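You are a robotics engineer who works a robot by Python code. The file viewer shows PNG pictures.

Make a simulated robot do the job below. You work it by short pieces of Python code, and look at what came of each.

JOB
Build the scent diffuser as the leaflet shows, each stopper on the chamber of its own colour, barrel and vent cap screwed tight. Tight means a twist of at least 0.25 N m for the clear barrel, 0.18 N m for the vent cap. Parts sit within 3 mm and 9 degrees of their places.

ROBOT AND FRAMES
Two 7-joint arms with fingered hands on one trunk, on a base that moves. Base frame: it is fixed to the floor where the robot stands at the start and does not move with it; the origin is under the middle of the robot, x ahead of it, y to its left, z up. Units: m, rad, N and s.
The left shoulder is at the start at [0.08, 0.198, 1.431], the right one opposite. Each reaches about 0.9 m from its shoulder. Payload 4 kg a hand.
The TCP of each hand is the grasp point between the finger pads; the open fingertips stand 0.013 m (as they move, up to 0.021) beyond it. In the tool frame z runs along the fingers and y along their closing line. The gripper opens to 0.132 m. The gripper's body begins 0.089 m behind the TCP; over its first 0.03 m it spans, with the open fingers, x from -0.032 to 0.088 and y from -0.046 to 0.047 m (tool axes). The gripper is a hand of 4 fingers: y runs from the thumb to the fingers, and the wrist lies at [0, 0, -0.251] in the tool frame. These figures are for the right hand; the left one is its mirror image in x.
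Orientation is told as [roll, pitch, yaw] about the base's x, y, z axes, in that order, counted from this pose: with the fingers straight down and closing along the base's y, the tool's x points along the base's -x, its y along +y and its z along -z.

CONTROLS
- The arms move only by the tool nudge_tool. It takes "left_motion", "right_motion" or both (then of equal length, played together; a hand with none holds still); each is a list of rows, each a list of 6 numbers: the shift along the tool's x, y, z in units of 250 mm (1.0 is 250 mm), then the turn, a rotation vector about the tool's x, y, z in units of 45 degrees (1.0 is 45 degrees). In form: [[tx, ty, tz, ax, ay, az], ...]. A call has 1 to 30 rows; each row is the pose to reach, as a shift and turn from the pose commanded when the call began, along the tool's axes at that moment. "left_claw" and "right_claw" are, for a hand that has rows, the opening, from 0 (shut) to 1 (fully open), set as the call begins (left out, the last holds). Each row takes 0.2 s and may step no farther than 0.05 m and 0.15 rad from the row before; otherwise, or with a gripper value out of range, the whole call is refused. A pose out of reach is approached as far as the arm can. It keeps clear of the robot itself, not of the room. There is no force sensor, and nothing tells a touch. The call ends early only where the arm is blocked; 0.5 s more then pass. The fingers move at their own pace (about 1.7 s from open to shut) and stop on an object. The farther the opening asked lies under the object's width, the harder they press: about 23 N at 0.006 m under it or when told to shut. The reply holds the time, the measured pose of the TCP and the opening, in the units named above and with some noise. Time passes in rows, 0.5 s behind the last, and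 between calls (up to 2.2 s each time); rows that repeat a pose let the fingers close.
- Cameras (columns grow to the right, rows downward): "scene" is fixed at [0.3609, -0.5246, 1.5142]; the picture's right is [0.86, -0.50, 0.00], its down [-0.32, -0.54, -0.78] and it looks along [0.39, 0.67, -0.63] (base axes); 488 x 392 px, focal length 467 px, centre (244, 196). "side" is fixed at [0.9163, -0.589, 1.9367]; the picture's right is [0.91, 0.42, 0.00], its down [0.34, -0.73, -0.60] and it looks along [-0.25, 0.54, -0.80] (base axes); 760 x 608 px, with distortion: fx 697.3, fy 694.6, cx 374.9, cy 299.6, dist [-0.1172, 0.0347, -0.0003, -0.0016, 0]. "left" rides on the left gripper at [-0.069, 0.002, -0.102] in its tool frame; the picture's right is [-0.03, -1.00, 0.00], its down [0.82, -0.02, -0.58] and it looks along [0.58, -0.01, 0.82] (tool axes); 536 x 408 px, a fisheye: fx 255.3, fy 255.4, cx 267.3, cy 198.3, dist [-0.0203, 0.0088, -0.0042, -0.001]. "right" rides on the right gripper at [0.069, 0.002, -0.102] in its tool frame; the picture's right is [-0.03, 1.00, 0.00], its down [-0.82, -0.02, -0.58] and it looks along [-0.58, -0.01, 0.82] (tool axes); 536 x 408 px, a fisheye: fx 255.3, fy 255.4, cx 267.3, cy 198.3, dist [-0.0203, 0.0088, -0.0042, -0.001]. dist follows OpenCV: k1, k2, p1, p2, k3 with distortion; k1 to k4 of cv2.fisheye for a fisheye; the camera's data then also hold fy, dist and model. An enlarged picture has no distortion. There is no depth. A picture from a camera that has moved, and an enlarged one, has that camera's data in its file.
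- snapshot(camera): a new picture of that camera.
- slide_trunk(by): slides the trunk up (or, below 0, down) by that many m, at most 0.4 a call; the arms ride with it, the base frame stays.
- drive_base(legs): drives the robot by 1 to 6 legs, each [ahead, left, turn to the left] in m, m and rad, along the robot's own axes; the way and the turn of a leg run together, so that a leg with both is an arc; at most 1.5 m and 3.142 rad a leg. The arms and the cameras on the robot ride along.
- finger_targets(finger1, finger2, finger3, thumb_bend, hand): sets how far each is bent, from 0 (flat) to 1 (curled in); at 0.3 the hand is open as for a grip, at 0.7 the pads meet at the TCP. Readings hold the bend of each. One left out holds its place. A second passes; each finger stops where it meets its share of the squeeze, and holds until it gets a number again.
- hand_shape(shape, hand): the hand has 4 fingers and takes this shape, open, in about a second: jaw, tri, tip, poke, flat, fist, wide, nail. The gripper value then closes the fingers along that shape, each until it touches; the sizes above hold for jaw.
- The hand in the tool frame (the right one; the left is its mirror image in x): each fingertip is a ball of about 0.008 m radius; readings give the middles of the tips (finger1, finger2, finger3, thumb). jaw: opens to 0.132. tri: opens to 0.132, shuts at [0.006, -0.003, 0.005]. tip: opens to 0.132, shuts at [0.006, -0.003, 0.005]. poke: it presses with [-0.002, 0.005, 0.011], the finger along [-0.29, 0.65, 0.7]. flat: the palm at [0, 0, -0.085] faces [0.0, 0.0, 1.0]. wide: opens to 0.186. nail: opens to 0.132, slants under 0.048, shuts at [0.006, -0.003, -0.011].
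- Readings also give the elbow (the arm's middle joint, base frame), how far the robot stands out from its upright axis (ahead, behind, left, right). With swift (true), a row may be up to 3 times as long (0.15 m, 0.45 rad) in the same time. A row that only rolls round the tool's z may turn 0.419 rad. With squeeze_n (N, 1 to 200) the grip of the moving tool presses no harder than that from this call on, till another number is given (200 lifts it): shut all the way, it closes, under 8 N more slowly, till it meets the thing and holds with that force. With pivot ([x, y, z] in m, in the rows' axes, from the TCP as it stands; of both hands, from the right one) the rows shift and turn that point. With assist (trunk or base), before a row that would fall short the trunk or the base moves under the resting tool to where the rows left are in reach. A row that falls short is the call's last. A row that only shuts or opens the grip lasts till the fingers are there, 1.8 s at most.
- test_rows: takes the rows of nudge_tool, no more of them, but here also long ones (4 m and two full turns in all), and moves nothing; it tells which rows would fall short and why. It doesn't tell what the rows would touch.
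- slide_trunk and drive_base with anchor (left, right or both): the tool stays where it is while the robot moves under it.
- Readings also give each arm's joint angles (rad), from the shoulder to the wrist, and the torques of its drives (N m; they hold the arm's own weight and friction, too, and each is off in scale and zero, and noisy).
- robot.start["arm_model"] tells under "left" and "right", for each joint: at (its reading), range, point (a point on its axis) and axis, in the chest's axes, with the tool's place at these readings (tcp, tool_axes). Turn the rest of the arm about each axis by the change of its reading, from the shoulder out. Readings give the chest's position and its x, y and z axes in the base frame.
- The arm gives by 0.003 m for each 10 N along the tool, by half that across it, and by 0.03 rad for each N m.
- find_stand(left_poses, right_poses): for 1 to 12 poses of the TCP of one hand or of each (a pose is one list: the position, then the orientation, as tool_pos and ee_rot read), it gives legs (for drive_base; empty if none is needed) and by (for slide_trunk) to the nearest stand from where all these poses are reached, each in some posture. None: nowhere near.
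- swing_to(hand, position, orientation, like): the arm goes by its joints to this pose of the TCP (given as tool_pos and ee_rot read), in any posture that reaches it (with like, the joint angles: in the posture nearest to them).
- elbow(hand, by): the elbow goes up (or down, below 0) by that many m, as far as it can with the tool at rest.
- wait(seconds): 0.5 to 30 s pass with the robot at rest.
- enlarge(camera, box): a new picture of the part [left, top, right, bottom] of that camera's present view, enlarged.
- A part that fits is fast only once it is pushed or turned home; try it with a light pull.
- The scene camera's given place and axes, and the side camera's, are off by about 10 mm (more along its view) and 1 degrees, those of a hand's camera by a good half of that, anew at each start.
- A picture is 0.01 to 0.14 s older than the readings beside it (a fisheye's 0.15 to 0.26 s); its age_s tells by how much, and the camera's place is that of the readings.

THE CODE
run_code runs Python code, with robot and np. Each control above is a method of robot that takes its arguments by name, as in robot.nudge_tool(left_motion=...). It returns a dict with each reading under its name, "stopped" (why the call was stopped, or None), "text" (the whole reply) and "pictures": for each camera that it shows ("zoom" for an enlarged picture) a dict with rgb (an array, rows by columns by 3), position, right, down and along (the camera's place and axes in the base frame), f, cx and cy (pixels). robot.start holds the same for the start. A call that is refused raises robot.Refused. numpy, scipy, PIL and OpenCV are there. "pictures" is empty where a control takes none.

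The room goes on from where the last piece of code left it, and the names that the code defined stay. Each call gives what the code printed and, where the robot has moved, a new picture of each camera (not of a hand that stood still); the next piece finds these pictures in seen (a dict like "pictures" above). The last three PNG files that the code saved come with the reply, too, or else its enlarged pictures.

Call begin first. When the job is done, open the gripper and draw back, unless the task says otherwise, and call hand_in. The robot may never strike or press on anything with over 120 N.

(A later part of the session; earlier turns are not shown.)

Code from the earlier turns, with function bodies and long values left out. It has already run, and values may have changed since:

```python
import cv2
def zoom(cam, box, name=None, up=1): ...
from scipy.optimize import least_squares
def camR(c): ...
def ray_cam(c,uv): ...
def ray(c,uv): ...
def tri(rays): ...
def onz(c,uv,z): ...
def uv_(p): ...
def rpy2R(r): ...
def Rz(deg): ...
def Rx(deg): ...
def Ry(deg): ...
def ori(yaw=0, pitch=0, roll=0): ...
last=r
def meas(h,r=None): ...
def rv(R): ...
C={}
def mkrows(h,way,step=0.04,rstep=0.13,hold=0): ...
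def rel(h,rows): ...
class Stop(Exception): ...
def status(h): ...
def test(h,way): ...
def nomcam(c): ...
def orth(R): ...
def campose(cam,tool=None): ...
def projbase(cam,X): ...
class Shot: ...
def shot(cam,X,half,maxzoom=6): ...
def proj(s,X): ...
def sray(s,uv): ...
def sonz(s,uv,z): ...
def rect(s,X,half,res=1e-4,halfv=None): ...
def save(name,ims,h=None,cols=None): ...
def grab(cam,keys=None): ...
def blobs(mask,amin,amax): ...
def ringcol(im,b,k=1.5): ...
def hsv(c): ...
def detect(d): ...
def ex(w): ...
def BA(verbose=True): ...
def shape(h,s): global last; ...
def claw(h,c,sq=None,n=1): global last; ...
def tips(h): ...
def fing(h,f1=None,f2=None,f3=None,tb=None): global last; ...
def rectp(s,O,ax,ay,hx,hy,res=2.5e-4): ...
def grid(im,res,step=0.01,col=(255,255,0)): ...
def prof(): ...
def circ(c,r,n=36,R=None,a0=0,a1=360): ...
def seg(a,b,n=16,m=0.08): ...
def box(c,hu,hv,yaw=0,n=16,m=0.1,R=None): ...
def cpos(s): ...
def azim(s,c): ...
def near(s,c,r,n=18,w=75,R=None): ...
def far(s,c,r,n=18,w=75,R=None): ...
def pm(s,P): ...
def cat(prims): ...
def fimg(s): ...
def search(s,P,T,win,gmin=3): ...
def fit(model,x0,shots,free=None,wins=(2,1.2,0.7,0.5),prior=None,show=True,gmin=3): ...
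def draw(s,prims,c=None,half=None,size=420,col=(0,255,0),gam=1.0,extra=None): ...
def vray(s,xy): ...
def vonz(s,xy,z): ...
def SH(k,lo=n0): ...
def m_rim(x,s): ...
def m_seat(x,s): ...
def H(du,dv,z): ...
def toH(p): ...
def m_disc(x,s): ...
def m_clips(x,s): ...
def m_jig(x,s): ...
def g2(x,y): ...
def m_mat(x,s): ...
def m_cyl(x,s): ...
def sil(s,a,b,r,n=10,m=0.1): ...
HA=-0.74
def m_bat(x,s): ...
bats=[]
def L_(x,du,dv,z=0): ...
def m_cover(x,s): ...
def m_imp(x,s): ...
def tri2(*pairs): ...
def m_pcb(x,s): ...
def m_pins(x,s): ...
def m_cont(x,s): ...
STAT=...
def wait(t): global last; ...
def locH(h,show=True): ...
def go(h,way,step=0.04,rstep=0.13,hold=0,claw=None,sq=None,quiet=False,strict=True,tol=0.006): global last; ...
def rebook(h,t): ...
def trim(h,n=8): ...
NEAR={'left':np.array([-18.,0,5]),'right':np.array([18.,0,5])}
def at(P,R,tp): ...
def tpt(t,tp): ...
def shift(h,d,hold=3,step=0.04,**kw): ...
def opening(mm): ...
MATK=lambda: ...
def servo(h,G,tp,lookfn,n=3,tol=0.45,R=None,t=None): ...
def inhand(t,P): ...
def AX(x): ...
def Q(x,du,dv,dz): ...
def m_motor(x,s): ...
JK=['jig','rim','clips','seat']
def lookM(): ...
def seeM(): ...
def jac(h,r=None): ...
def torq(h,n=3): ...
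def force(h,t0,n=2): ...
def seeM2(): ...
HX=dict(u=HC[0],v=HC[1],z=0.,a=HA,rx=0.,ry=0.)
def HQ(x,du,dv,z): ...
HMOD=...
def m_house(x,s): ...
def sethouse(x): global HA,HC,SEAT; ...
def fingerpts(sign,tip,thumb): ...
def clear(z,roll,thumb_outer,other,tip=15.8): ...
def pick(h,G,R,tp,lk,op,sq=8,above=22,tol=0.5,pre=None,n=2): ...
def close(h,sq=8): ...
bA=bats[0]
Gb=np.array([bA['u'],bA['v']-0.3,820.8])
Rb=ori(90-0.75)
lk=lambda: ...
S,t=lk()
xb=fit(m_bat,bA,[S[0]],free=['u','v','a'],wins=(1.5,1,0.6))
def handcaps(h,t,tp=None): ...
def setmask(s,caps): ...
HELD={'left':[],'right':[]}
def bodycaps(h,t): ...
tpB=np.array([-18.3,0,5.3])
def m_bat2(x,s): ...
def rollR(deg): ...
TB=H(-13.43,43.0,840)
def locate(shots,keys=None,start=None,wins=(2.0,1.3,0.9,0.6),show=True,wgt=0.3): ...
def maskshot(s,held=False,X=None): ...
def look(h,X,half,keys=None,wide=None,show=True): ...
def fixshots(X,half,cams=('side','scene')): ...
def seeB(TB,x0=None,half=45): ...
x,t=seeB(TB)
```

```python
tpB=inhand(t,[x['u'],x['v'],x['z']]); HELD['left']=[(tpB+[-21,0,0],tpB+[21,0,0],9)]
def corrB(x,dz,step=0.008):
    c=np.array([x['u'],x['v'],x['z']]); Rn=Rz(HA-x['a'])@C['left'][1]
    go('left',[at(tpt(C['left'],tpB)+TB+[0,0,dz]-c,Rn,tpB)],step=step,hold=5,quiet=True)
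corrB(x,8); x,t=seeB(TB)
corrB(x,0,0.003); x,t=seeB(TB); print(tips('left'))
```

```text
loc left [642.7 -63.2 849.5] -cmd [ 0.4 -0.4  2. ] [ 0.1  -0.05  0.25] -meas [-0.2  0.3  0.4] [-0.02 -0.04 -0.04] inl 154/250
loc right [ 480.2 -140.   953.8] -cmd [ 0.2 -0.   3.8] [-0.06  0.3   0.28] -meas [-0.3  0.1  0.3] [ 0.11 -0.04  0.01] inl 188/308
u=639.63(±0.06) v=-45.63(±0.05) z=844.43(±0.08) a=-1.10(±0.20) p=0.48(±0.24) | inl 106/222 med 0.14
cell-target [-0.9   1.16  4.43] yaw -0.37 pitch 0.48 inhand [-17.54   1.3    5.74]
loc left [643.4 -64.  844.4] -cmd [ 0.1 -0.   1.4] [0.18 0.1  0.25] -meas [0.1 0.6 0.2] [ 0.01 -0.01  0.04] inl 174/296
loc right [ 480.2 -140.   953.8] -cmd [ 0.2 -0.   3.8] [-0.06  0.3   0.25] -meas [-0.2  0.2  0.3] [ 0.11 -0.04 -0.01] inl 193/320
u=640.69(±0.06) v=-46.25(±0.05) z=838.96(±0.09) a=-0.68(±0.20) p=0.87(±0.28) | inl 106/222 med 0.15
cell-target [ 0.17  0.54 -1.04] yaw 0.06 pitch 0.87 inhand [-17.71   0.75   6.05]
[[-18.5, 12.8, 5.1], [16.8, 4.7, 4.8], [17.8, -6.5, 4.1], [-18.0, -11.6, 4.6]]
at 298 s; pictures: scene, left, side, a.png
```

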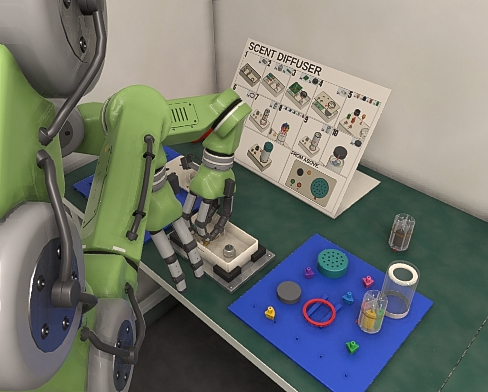

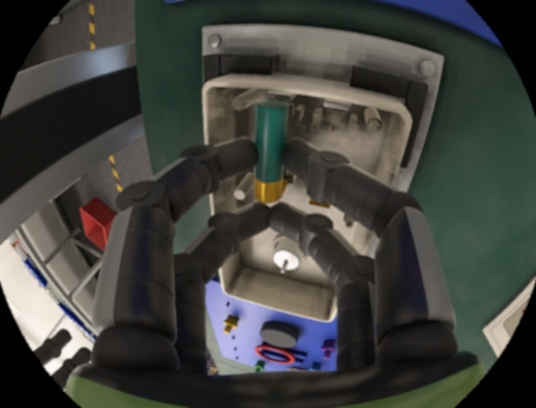

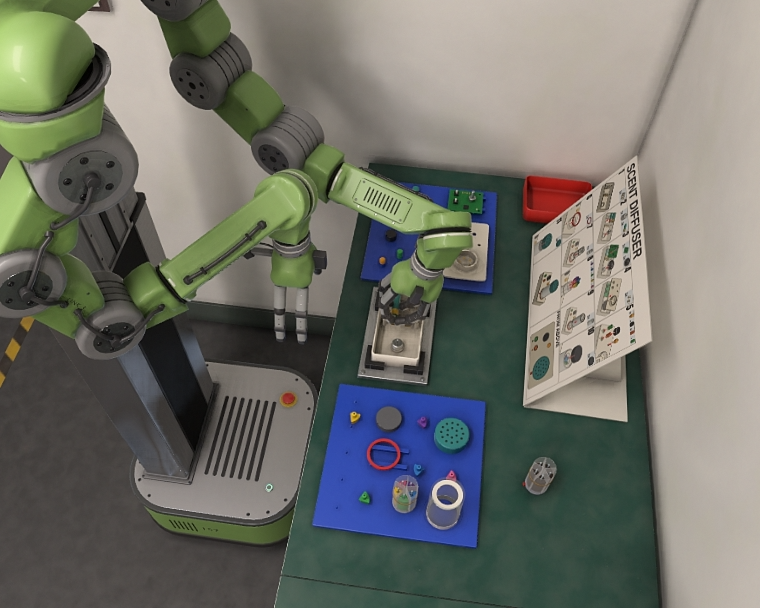

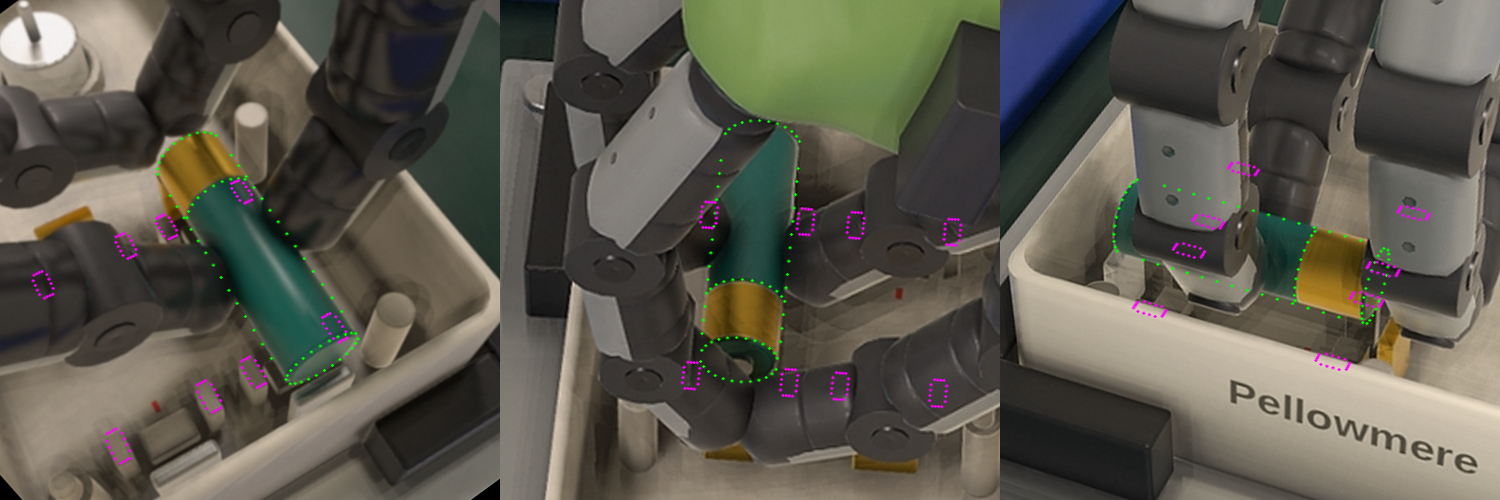

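```python
shift('left',[-0.1,-0.6,-1.6],step=0.001,hold=5); x,t=seeB(TB)
claw('left',opening(15.5)); wait(0.5); print(tips('left'),status('left'))
HELD['left']=[]
shift('left',[3,0,10],step=0.004,hold=0); shift('left',[8,0,50],hold=3)
def restB(du,half=45):
    c=H(du,42.5,825.7); F=fixshots(c,35); S,t=look('left',c,40,JK,[(H(0,20,830),75)])
    x=fit(m_bat2,dict(u=c[0],v=c[1],z=c[2],a=HA,p=0),[S[0]]+F,wins=(2.5,1.4,1,0.6,0.4)); print('in housing',toH([x['u'],x['v'],x['z']]).round(2))
    save('a.png',[draw(s,m_bat2(x,s),c,half,500) for s in [S[0]]+F]); return x
x=restB(-13.43)
```

```text
loc left [643.7 -64.4 843.2] -cmd [0.5 0.1 1.7] [0.16 0.1  0.21] -meas [ 1.  -0.1 -0.1] [-0.01 -0.01 -0.  ] inl 164/295
loc right [ 480.3 -140.   953.7] -cmd [ 0.3 -0.   3.7] [-0.06  0.3   0.24] -meas [-0.2  0.2  0.2] [ 0.11 -0.04 -0.02] inl 190/317
u=640.90(±0.05) v=-46.91(±0.05) z=838.06(±0.09) a=-0.64(±0.18) p=0.55(±0.30) | inl 94/222 med 0.13
cell-target [ 0.39 -0.11 -1.94] yaw 0.09 pitch 0.55 inhand [-17.51   0.88   5.74]
[[-18.3, 15.8, 4.6], [18.1, 15.9, 5.3], [18.0, -15.1, 4.6], [-18.7, -15.8, 4.6]] left pos [642.4 -64.5 843.5] dpos [-0.8  0.   2.1] drot(deg) [0.17 0.11 0.21] w 15.5
loc left [652.9 -64.5 901.6] -cmd [-1.3  0.   0.1] [0.19 0.04 0.19] -meas [0.5 1.1 0.3] [ 0.02 -0.07 -0.02] inl 212/344
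u=639.84(±0.04) v=-46.39(±0.06) z=829.77(±0.09) a=-1.40(±0.16) p=4.89(±0.27) | inl 126/222 med 0.10
in housing [-14.11  43.4  829.77]
at 309 s; pictures: scene, left, side, a.png
```

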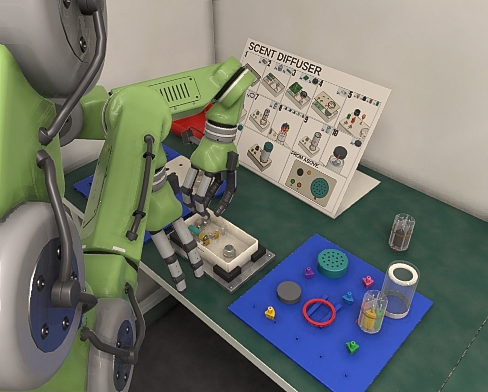

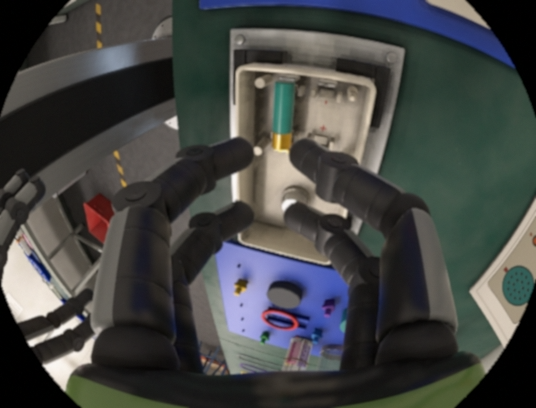

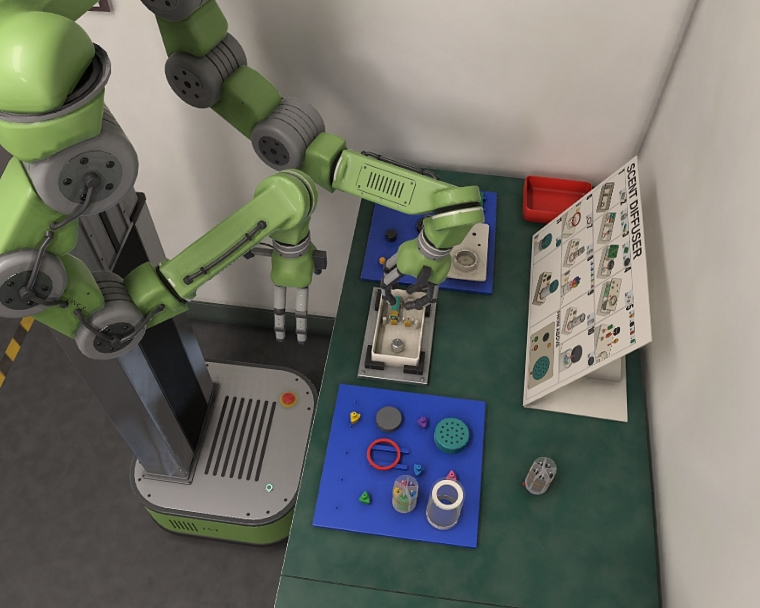

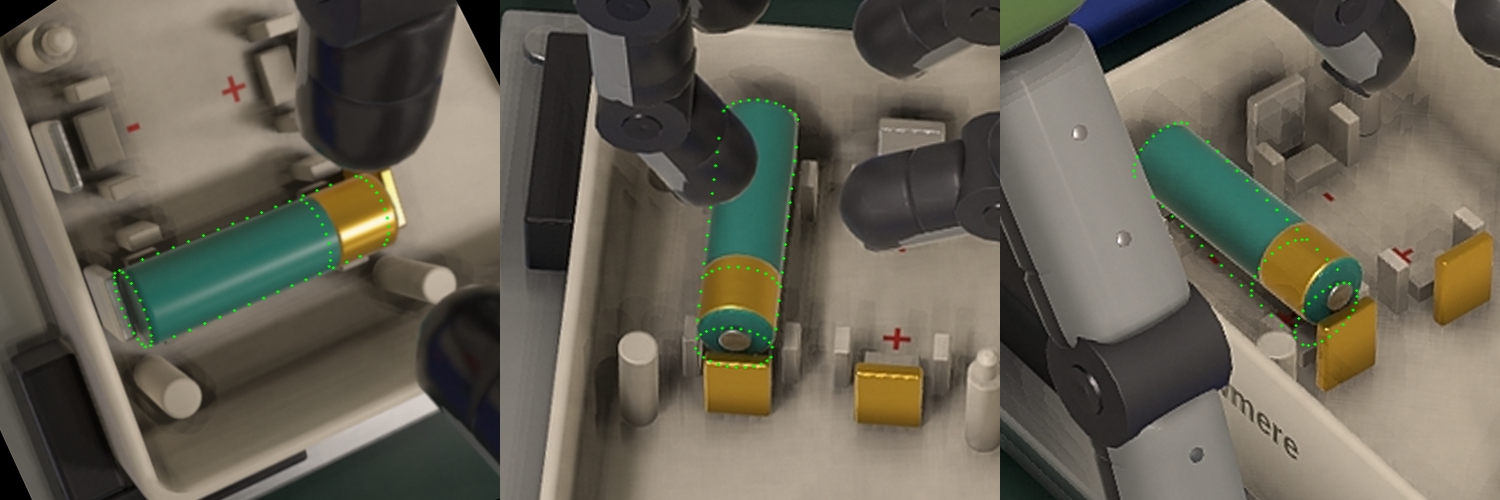

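```python
go('left',[([0.66,0.02,0.93],ori(90))],hold=3,quiet=True)
def restB(du,half=36,z=825.7,p=0,dv=42.5):
    c=H(du,dv,z); F=fixshots(c,30); S,t=look('left',c,36,JK,[(H(0,20,830),75)]); F.append(look('right',c,40,JK,[(H(0,0,830),100)])[0][0])
    x=fit(m_bat2,dict(u=c[0],v=c[1],z=c[2],a=HA,p=p),[S[0]]+F,wins=(2.5,1.4,1,0.6,0.4)); print('in housing',toH([x['u'],x['v'],x['z']]).round(2))
    save('a.png',[draw(s,m_bat2(x,s),c,half,520) for s in [S[0]]+F],cols=2); return x
x=restB(-13.43,z=832,p=-2)
```

```text
loc left [658.1  19.6 931.1] -cmd [-1.9 -0.4  1.1] [ 0.21 -0.1   0.3 ] -meas [ 0.6 -0.6  0.5] [-0.07 -0.05  0.09] inl 226/320
loc right [ 478.7 -139.8  953.7] -cmd [-1.3  0.2  3.7] [-0.08  0.29  0.23] -meas [-0.1 -0.3  0.4] [ 0.09 -0.05 -0.04] inl 189/474
u=640.36(±0.05) v=-46.66(±0.07) z=831.76(±0.08) a=0.57(±0.16) p=0.41(±0.22) | inl 164/296 med 0.15
in housing [-13.59  43.13 831.76]
at 320 s; pictures: scene, left, side, a.png
```

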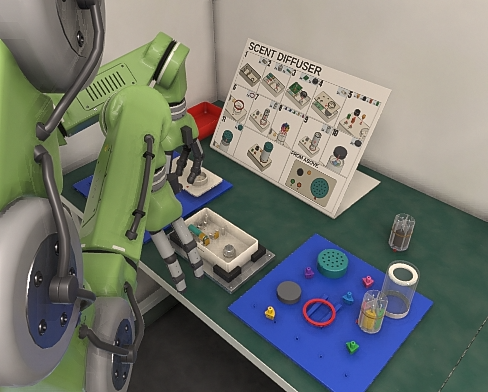

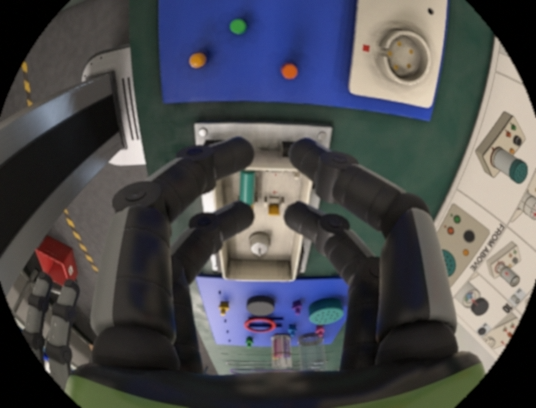

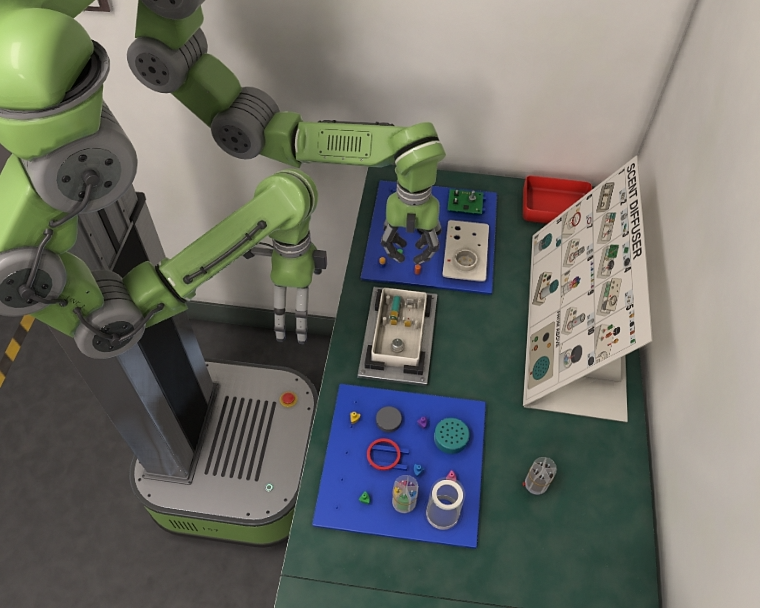

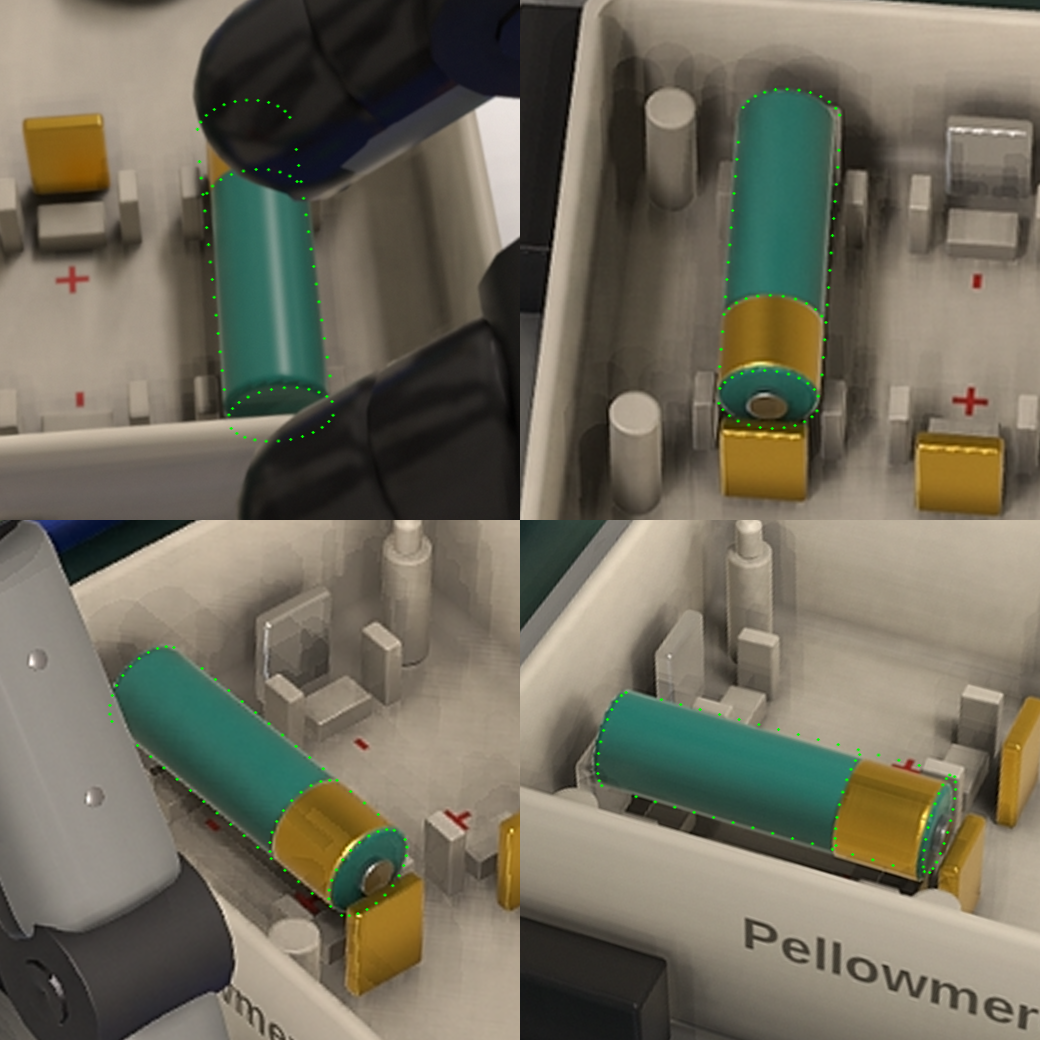

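```python
def press(h,give=7.0,maxd=25,step=2.0,d=(0,0,-1),back=True,verbose=True):
    """go down in steps until the arm has given by `give` mm"""
    d=np.array(d,float); t0=torq(h,2); b0=(C[h][0]-meas(h)[0])@d*1000; z0=meas(h)[0]@d*1000; s=0; out=[]
    while s<maxd-1e-6:
        go(h,[(C[h][0]+d*step/1000,None)],step=0.001,hold=2,quiet=True,tol=0.03); s+=step
        g=(C[h][0]-meas(h)[0])@d*1000-b0; f=force(h,t0,1)[:3]@d; out.append(f'{s:.0f}:{meas(h)[0]@d*1000-z0:.1f}/{f:.0f}N')
        if g>=give or f>38: break
    if verbose: print('press cmd:moved/force',' '.join(out),'| give %.1f'%g,status(h),tips(h))
    if back: go(h,[(C[h][0]-d*g/1000,None)],step=0.002,hold=1,quiet=True,tol=0.03)
    return g
def pressB(du,roll):
    P=H(du,42.5,846+4); R=rollR(roll)
    go('left',[at(P+[0,0,25],R,NEAR['left'])],claw=0,sq=20,hold=4,quiet=True)
    go('left',[at(P,R,NEAR['left'])],step=0.008,hold=4,quiet=True)
    S,t=look('left',P-[0,0,15],40,JK,[(H(0,20,830),75)]); e=P-tpt(t,NEAR['left']); print('err',e.round(1)); shift('left',e,hold=4)
    press('left',give=8,maxd=24)
    shift('left',[0,0,15],step=0.005,hold=0); go('left',[([0.66,0.02,0.93],ori(90))],hold=3,quiet=True,claw=opening(24))
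pressB(-13.5,12)
x=restB(-13.43)
```

```text
loc left [640.6 -67.5 855.5] -cmd [-0.6 -2.2  0.7] [ 0.11 -0.13  0.4 ] -meas [ 0.1 -1.1  0.5] [-0.06 -0.05  0.02] inl 142/257
err [ 0.8  2.2 -0.7]
press cmd:moved/force 2:0.2/1N 4:4.0/1N 6:5.0/2N 8:7.0/5N 10:8.5/6N 12:8.5/6N 14:9.5/7N 16:10.8/9N 18:11.2/12N 20:11.7/15N | give 8.3 left pos [643.4 -64.5 842.6] dpos [ 1.4 -1.3  8.4] drot(deg) [ 0.34 -0.26  0.32] w 0.1 [[-18.5, 8.0, 5.8], [17.9, 7.8, 4.2], [17.6, -4.7, 4.0], [-19.3, -4.0, 6.1]]
loc left [656.3  19.2 931.1] -cmd [-3.7 -0.8  1.1] [0.27 0.12 0.33] -meas [-0.3  0.7 -0.6] [0.04 0.01 0.05] inl 164/273
loc right [ 480.6 -140.3  954.1] -cmd [ 0.6 -0.3  4.1] [-0.06  0.27  0.33] -meas [0.8 1.  0.1] [ 0.11 -0.07  0.07] inl 382/573
u=639.87(±0.06) v=-47.20(±0.06) z=825.63(±0.07) a=-2.17(±0.16) p=0.44(±0.19) | inl 173/296 med 0.11
in housing [-14.07  42.59 825.63]
at 346 s; pictures: scene, left, side, a.png
```

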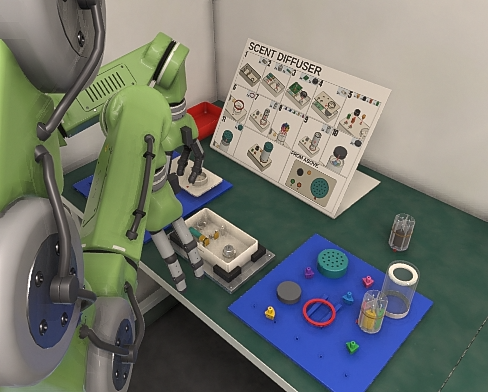

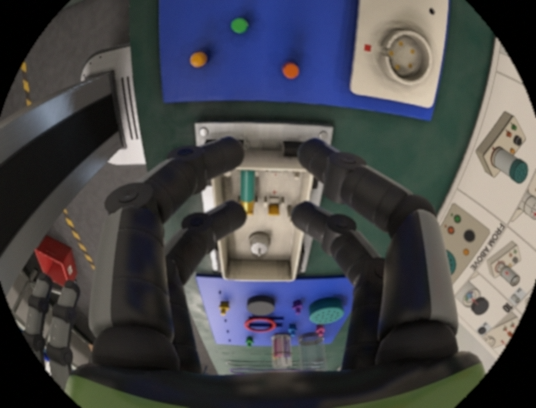

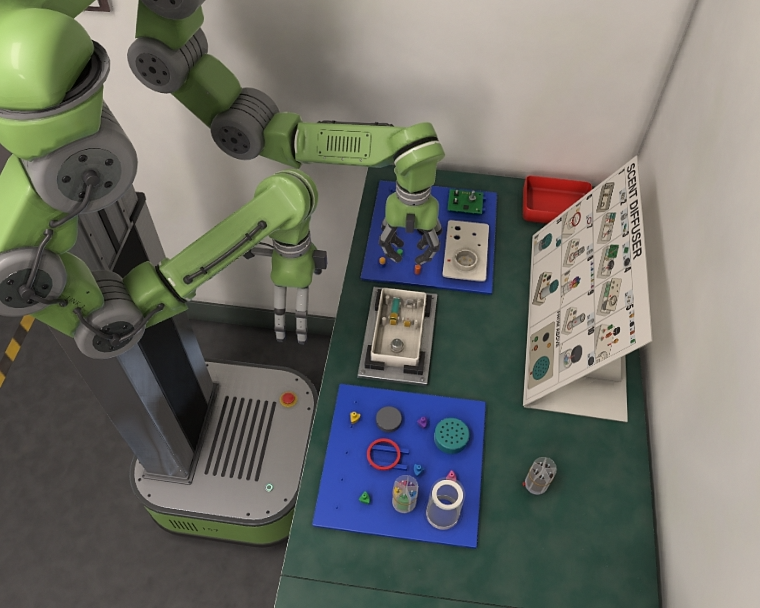

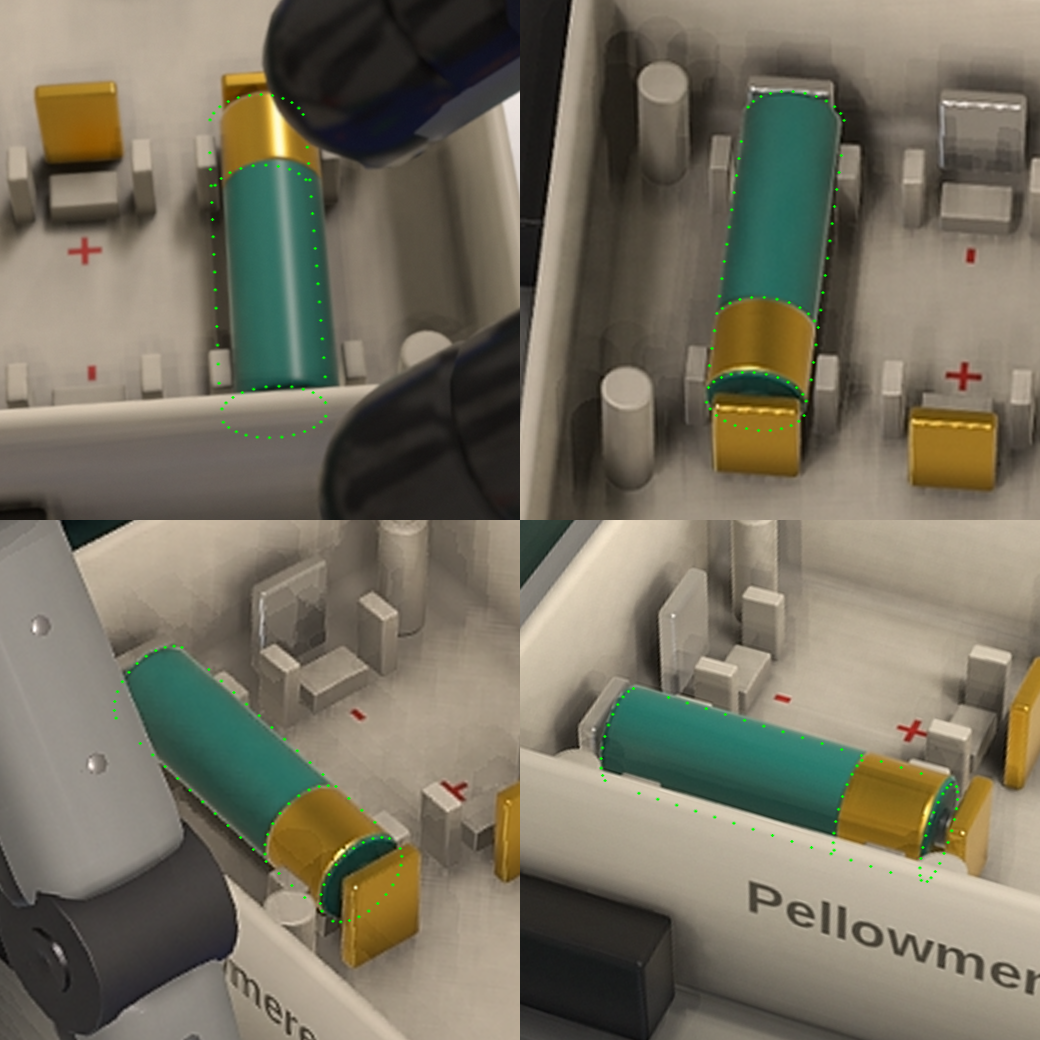

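```python
def updhouse(show=True):
    S=fixshots(H(0,0,830),85)
    for s in S: maskshot(s,True)
    x=fit(m_house,HX,S,wins=(1.5,1,0.7,0.5),show=show); sethouse(x); return S
updhouse()
bB=bats[1]; Gb=np.array([bB['u'],bB['v']-2.2,820.8])
lk=lambda:look('left',Gb,45,MATK(),[(Gb+[30,-50,-10],90)],show=False)
t=pick('left',Gb,Rb,NEAR['left'],lk,22)
close('left')
S,t=lk(); print(tpt(t,NEAR['left'])-Gb)
xb=fit(m_bat,bB,[S[0]],free=['u','v','a'],wins=(1.5,1,0.6))
tpB=inhand(t,[xb['u'],xb['v'],xb['z']]); print(tpB)
save('a.png',[draw(S[0],m_bat(xb,S[0]),Gb,40,400)])
```

```text
u=652.41(±0.04) v=-90.18(±0.05) z=0.04(±0.06) a=-0.73(±0.03) rx=0.11(±0.03) ry=0.04(±0.07) | inl 370/488 med 0.05
 above err [ 1.64  0.93 -1.38] rot [0.12 0.   0.51]
 err [ 0.05 -0.54  1.16]
 err [-0.78  0.36 -0.65]
 err [-0.09 -0.13 -0.72]
closed 0.006 [[-17.9, 13.5, 4.8], [18.5, 6.4, 3.9], [17.7, -5.2, 3.8], [-18.8, -12.4, 5.2]]
[0.2314 0.1272 0.7074]
u=648.39(±0.07) v=273.97(±0.11) a=-0.45(±0.22) | inl 42/48 med 0.08
[-20.059    0.7364   6.0128]
at 356 s; pictures: scene, left, side, a.png
```

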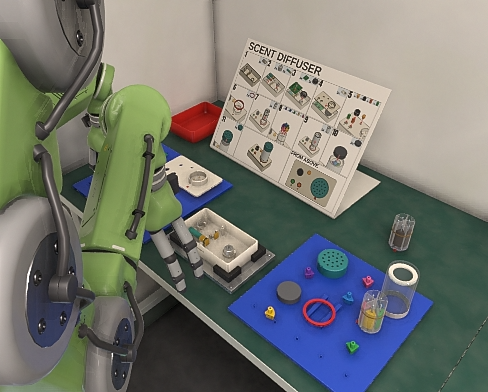

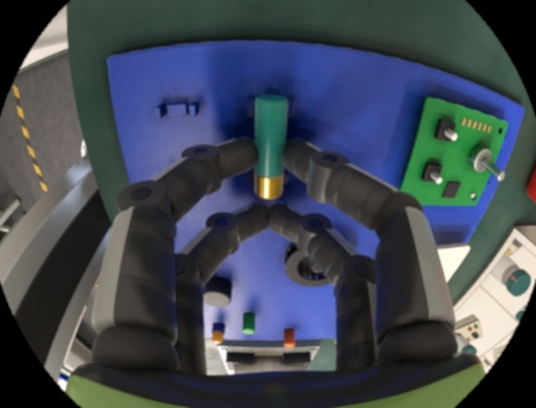

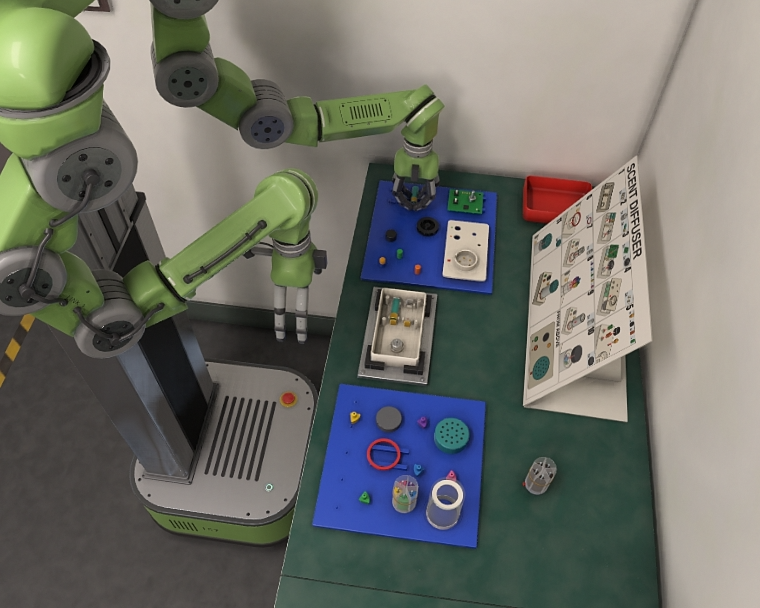

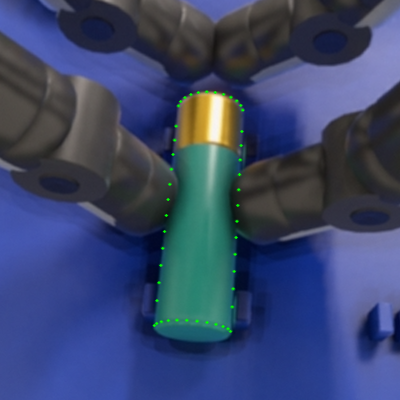

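```python
del STAT['batB0']; HELD['left']=[(tpB+[-21,0,0],tpB+[21,0,0],9)]
shift('left',[0,0,20],step=0.006,hold=0); shift('left',[0,0,70])
TB=H(13.43,42.8,841.5)
go('left',[at([660,60,915],Rb,tpB),at(TB+[0,0,30],rollR(-14),tpB)],hold=5)
x,t=seeB(TB); tpB=inhand(t,[x['u'],x['v'],x['z']])
corrB(x,7); x,t=seeB(TB)
corrB(x,0,0.003); x,t=seeB(TB); print(tips('left'))
```

```text
left pos [666.2 -68.1 879.3] dpos [ 0.8 -0.5  1.8] drot(deg) [0.   0.25 0.43] w 5.9
loc left [666.6 -68.1 879.8] -cmd [ 1.2 -0.5  2.3] [-0.04  0.27  0.39] -meas [ 0.4 -0.   0.5] [-0.04  0.02 -0.04] inl 208/302
loc right [ 479.5 -140.3  954.2] -cmd [-0.5 -0.3  4.2] [-0.11  0.33  0.26] -meas [ 0.3  0.3 -0.2] [ 0.06 -0.01 -0.  ] inl 289/475
u=667.22(±0.06) v=-47.32(±0.07) z=873.51(±0.10) a=-0.27(±0.19) p=-0.71(±0.30) | inl 92/222 med 0.12
cell-target [ 0.84  0.24 32.01] yaw 0.45 pitch -0.71 inhand [-20.79   0.97   6.21]
loc left [663.9 -66.9 853.8] -cmd [-0.5  0.9  1.3] [0.09 0.15 0.32] -meas [ 0.2  0.3 -0.5] [0.03 0.02 0.01] inl 165/241
loc right [ 479.3 -140.3  954.4] -cmd [-0.7 -0.3  4.4] [-0.12  0.33  0.28] -meas [0.1 0.1 0. ] [ 0.05 -0.01  0.02] inl 211/371
u=665.28(±0.06) v=-46.69(±0.08) z=846.71(±0.15) a=-0.65(±0.18) p=-2.11(±0.44) | inl 91/222 med 0.11
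cell-target [-1.11  0.85  5.21] yaw 0.07 pitch -2.11 inhand [-20.26   0.62   7.15]
loc left [665.6 -68.5 848.2] -cmd [0.1 0.2 0.9] [0.09 0.13 0.39] -meas [0.8 0.3 0.1] [ 0.03 -0.    0.01] inl 147/252
loc right [ 479.4 -140.3  954.3] -cmd [-0.6 -0.3  4.3] [-0.12  0.34  0.25] -meas [ 0.1  0.1 -0.1] [ 0.05 -0.   -0.01] inl 180/354
u=666.80(±0.05) v=-48.19(±0.08) z=841.21(±0.13) a=-0.66(±0.17) p=-2.38(±0.40) | inl 94/222 med 0.09
cell-target [ 0.42 -0.63 -0.29] yaw 0.06 pitch -2.38 inhand [-20.3    0.83   7.05]
[[-17.9, 13.5, 4.8], [18.5, 6.4, 3.9], [17.7, -5.2, 3.8], [-18.8, -12.4, 5.2]]
at 366 s; pictures: scene, left, side, a.png
```

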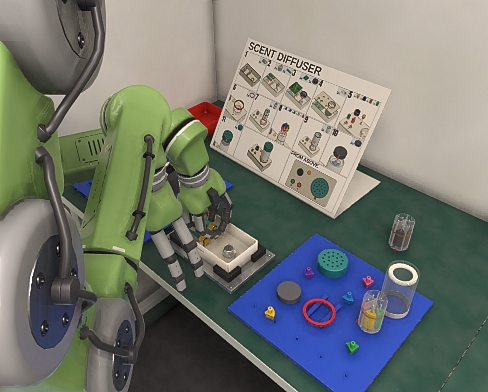

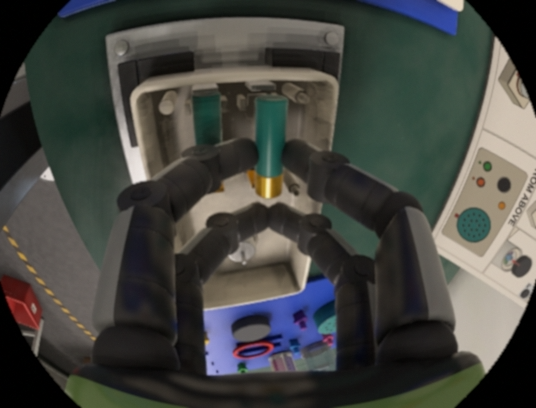

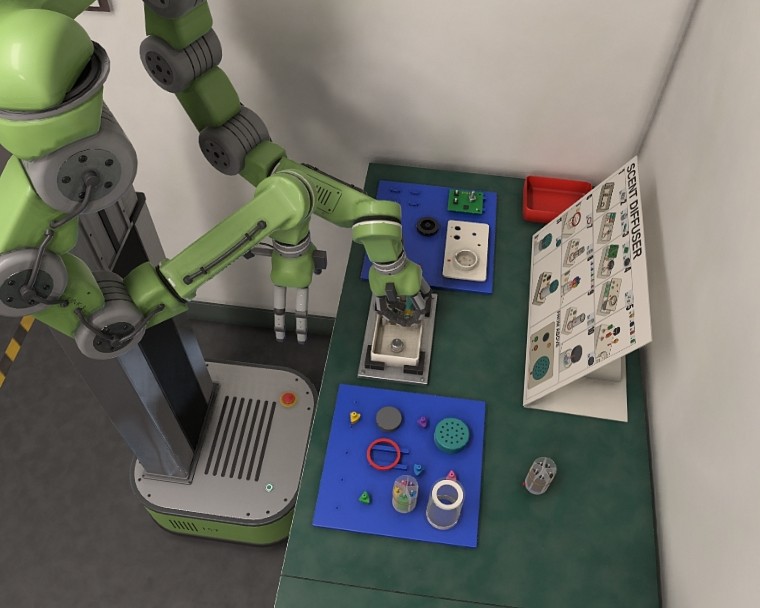

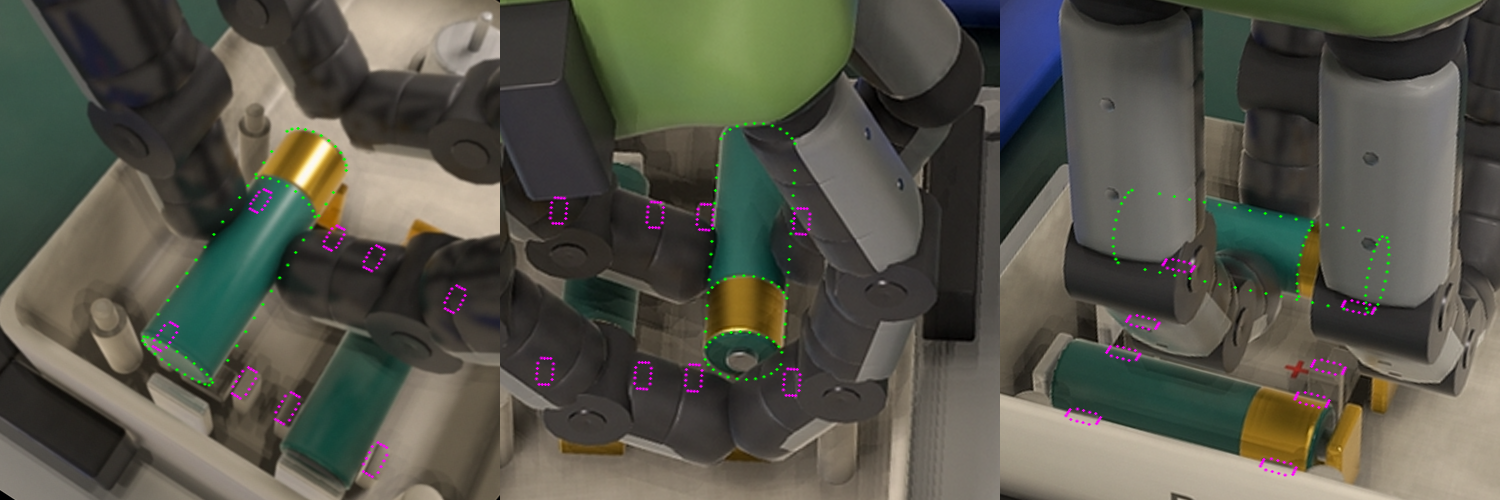

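```python
shift('left',[-0.3,0.7,-1.5],step=0.001,hold=5); x,t=seeB(TB)
claw('left',opening(15.5)); wait(0.5); print(tips('left'),status('left'))
HELD['left']=[]
shift('left',[-2.5,0,10],step=0.004,hold=0); shift('left',[-6,0,40],hold=0); go('left',[([0.66,0.02,0.93],ori(90))],hold=3,quiet=True,claw=opening(50))
x=restB(13.43,z=831.8)
```

```text
loc left [665.2 -68.  846.2] -cmd [ 0.1 -0.   0.4] [0.1  0.14 0.4 ] -meas [ 0.7 -0.3 -0.3] [0.04 0.01 0.02] inl 180/260
loc right [ 479.1 -140.3  954.3] -cmd [-0.9 -0.3  4.3] [-0.11  0.34  0.27] -meas [-0.1  0.1 -0.1] [0.06 0.   0.01] inl 170/331
u=666.46(±0.05) v=-47.56(±0.06) z=839.00(±0.12) a=-0.71(±0.16) p=-1.57(±0.35) | inl 97/222 med 0.08
cell-target [ 0.07 -0.01 -2.5 ] yaw 0.02 pitch -1.57 inhand [-20.44   0.82   7.22]
[[-17.9, 16.7, 5.1], [17.7, 15.1, 4.5], [17.9, -14.9, 4.0], [-18.9, -16.5, 5.3]] left pos [664.5 -67.7 846.6] dpos [-0.7  0.3  0.8] drot(deg) [0.06 0.13 0.38] w 16.1
loc left [661.7  20.8 933.1] -cmd [1.7 0.8 3.1] [ 0.31 -0.1   0.44] -meas [ 0.7  0.7 -0.2] [-0.04  0.02  0.06] inl 304/508
loc right [ 479.5 -140.1  954.3] -cmd [-0.5 -0.1  4.3] [-0.1   0.31  0.25] -meas [ 0.6  0.3 -0.2] [ 0.07 -0.04 -0.02] inl 360/532
u=666.82(±0.04) v=-47.69(±0.05) z=832.52(±0.05) a=-4.14(±0.12) p=-6.98(±0.14) | inl 211/296 med 0.10
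in housing [ 13.87  42.67 832.52]
at 372 s; pictures: scene, left, side, a.png
```

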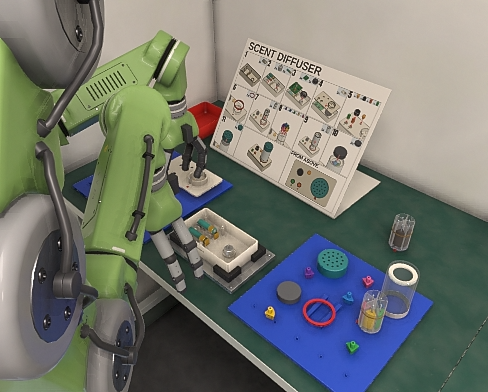

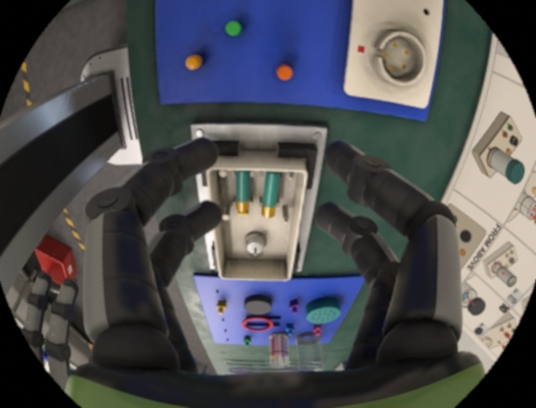

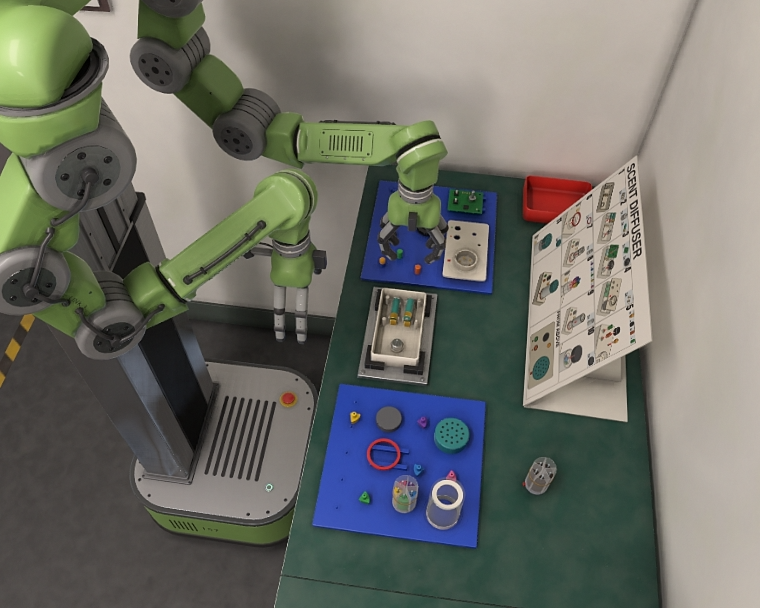

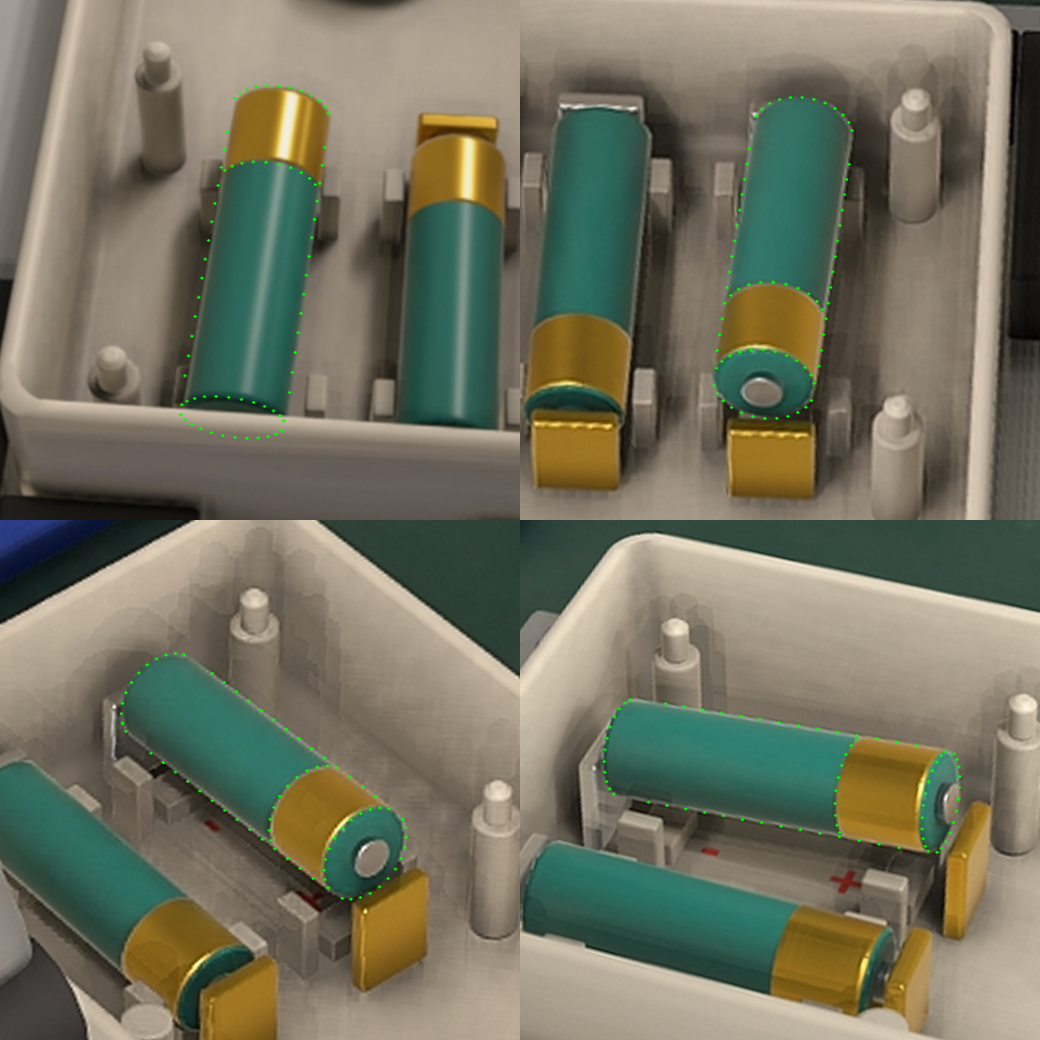

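```python
def pressB(du,roll,dv=42.5,give=9,z0=851):
    P=H(du,dv,z0); R=rollR(roll)
    go('left',[at(P+[0,0,25],R,NEAR['left'])],claw=0,sq=20,hold=4,quiet=True)
    go('left',[at(P,R,NEAR['left'])],step=0.008,hold=4,quiet=True)
    S,t=look('left',P-[0,0,15],40,JK,[(H(0,20,830),75)]); e=P-tpt(t,NEAR['left']); print('err',e.round(1)); shift('left',e,hold=4)
    press('left',give=give,maxd=26)
    shift('left',[0,0,15],step=0.005,hold=0); go('left',[([0.66,0.02,0.93],ori(90))],hold=3,quiet=True,claw=opening(50))
pressB(13.6,-12,dv=39.5)
updhouse()
x=restB(13.43)
```

```text
loc left [664.9 -68.6 858. ] -cmd [-0.4  0.2  2.1] [-0.19  0.    0.26] -meas [0.3 0.1 0.3] [-0.01  0.03  0.01] inl 192/266
err [ 0.5 -0.2 -2. ]
press cmd:moved/force 2:1.7/-0N 4:3.7/2N 6:4.8/4N 8:6.9/6N 10:8.8/7N 12:11.5/8N 14:12.0/8N 16:13.0/8N 18:13.3/13N 20:14.2/15N 22:14.5/18N 24:15.1/20N 26:16.4/24N | give 9.6 left pos [664.2 -70.7 839.7] dpos [-1.5 -1.7 11.8] drot(deg) [ 0.51 -0.55  0.6 ] w 0.0 [[-17.8, 0.1, 2.2], [17.8, 8.4, 5.4], [18.3, -3.0, 5.5], [-19.3, -10.2, 6.0]]
u=652.80(±0.04) v=-90.10(±0.05) z=0.05(±0.06) a=-0.71(±0.03) rx=0.11(±0.03) ry=0.05(±0.07) | inl 351/488 med 0.06
loc left [659.2  16.6 934.4] -cmd [-0.8 -3.4  4.4] [ 0.1  -0.06  0.18] -meas [ 0.4 -0.8  0.1] [-0.07 -0.    0.08] inl 368/499
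loc right [ 479.8 -140.1  954.9] -cmd [-0.2 -0.1  4.9] [-0.02  0.36  0.27] -meas [-0.3  0.1 -0.6] [0.04 0.02 0.06] inl 383/545
u=667.22(±0.04) v=-47.65(±0.05) z=825.85(±0.06) a=-1.23(±0.14) p=0.36(±0.16) | inl 193/296 med 0.13
in housing [ 13.89  42.63 825.85]
at 394 s; pictures: scene, left, side, a.png
```

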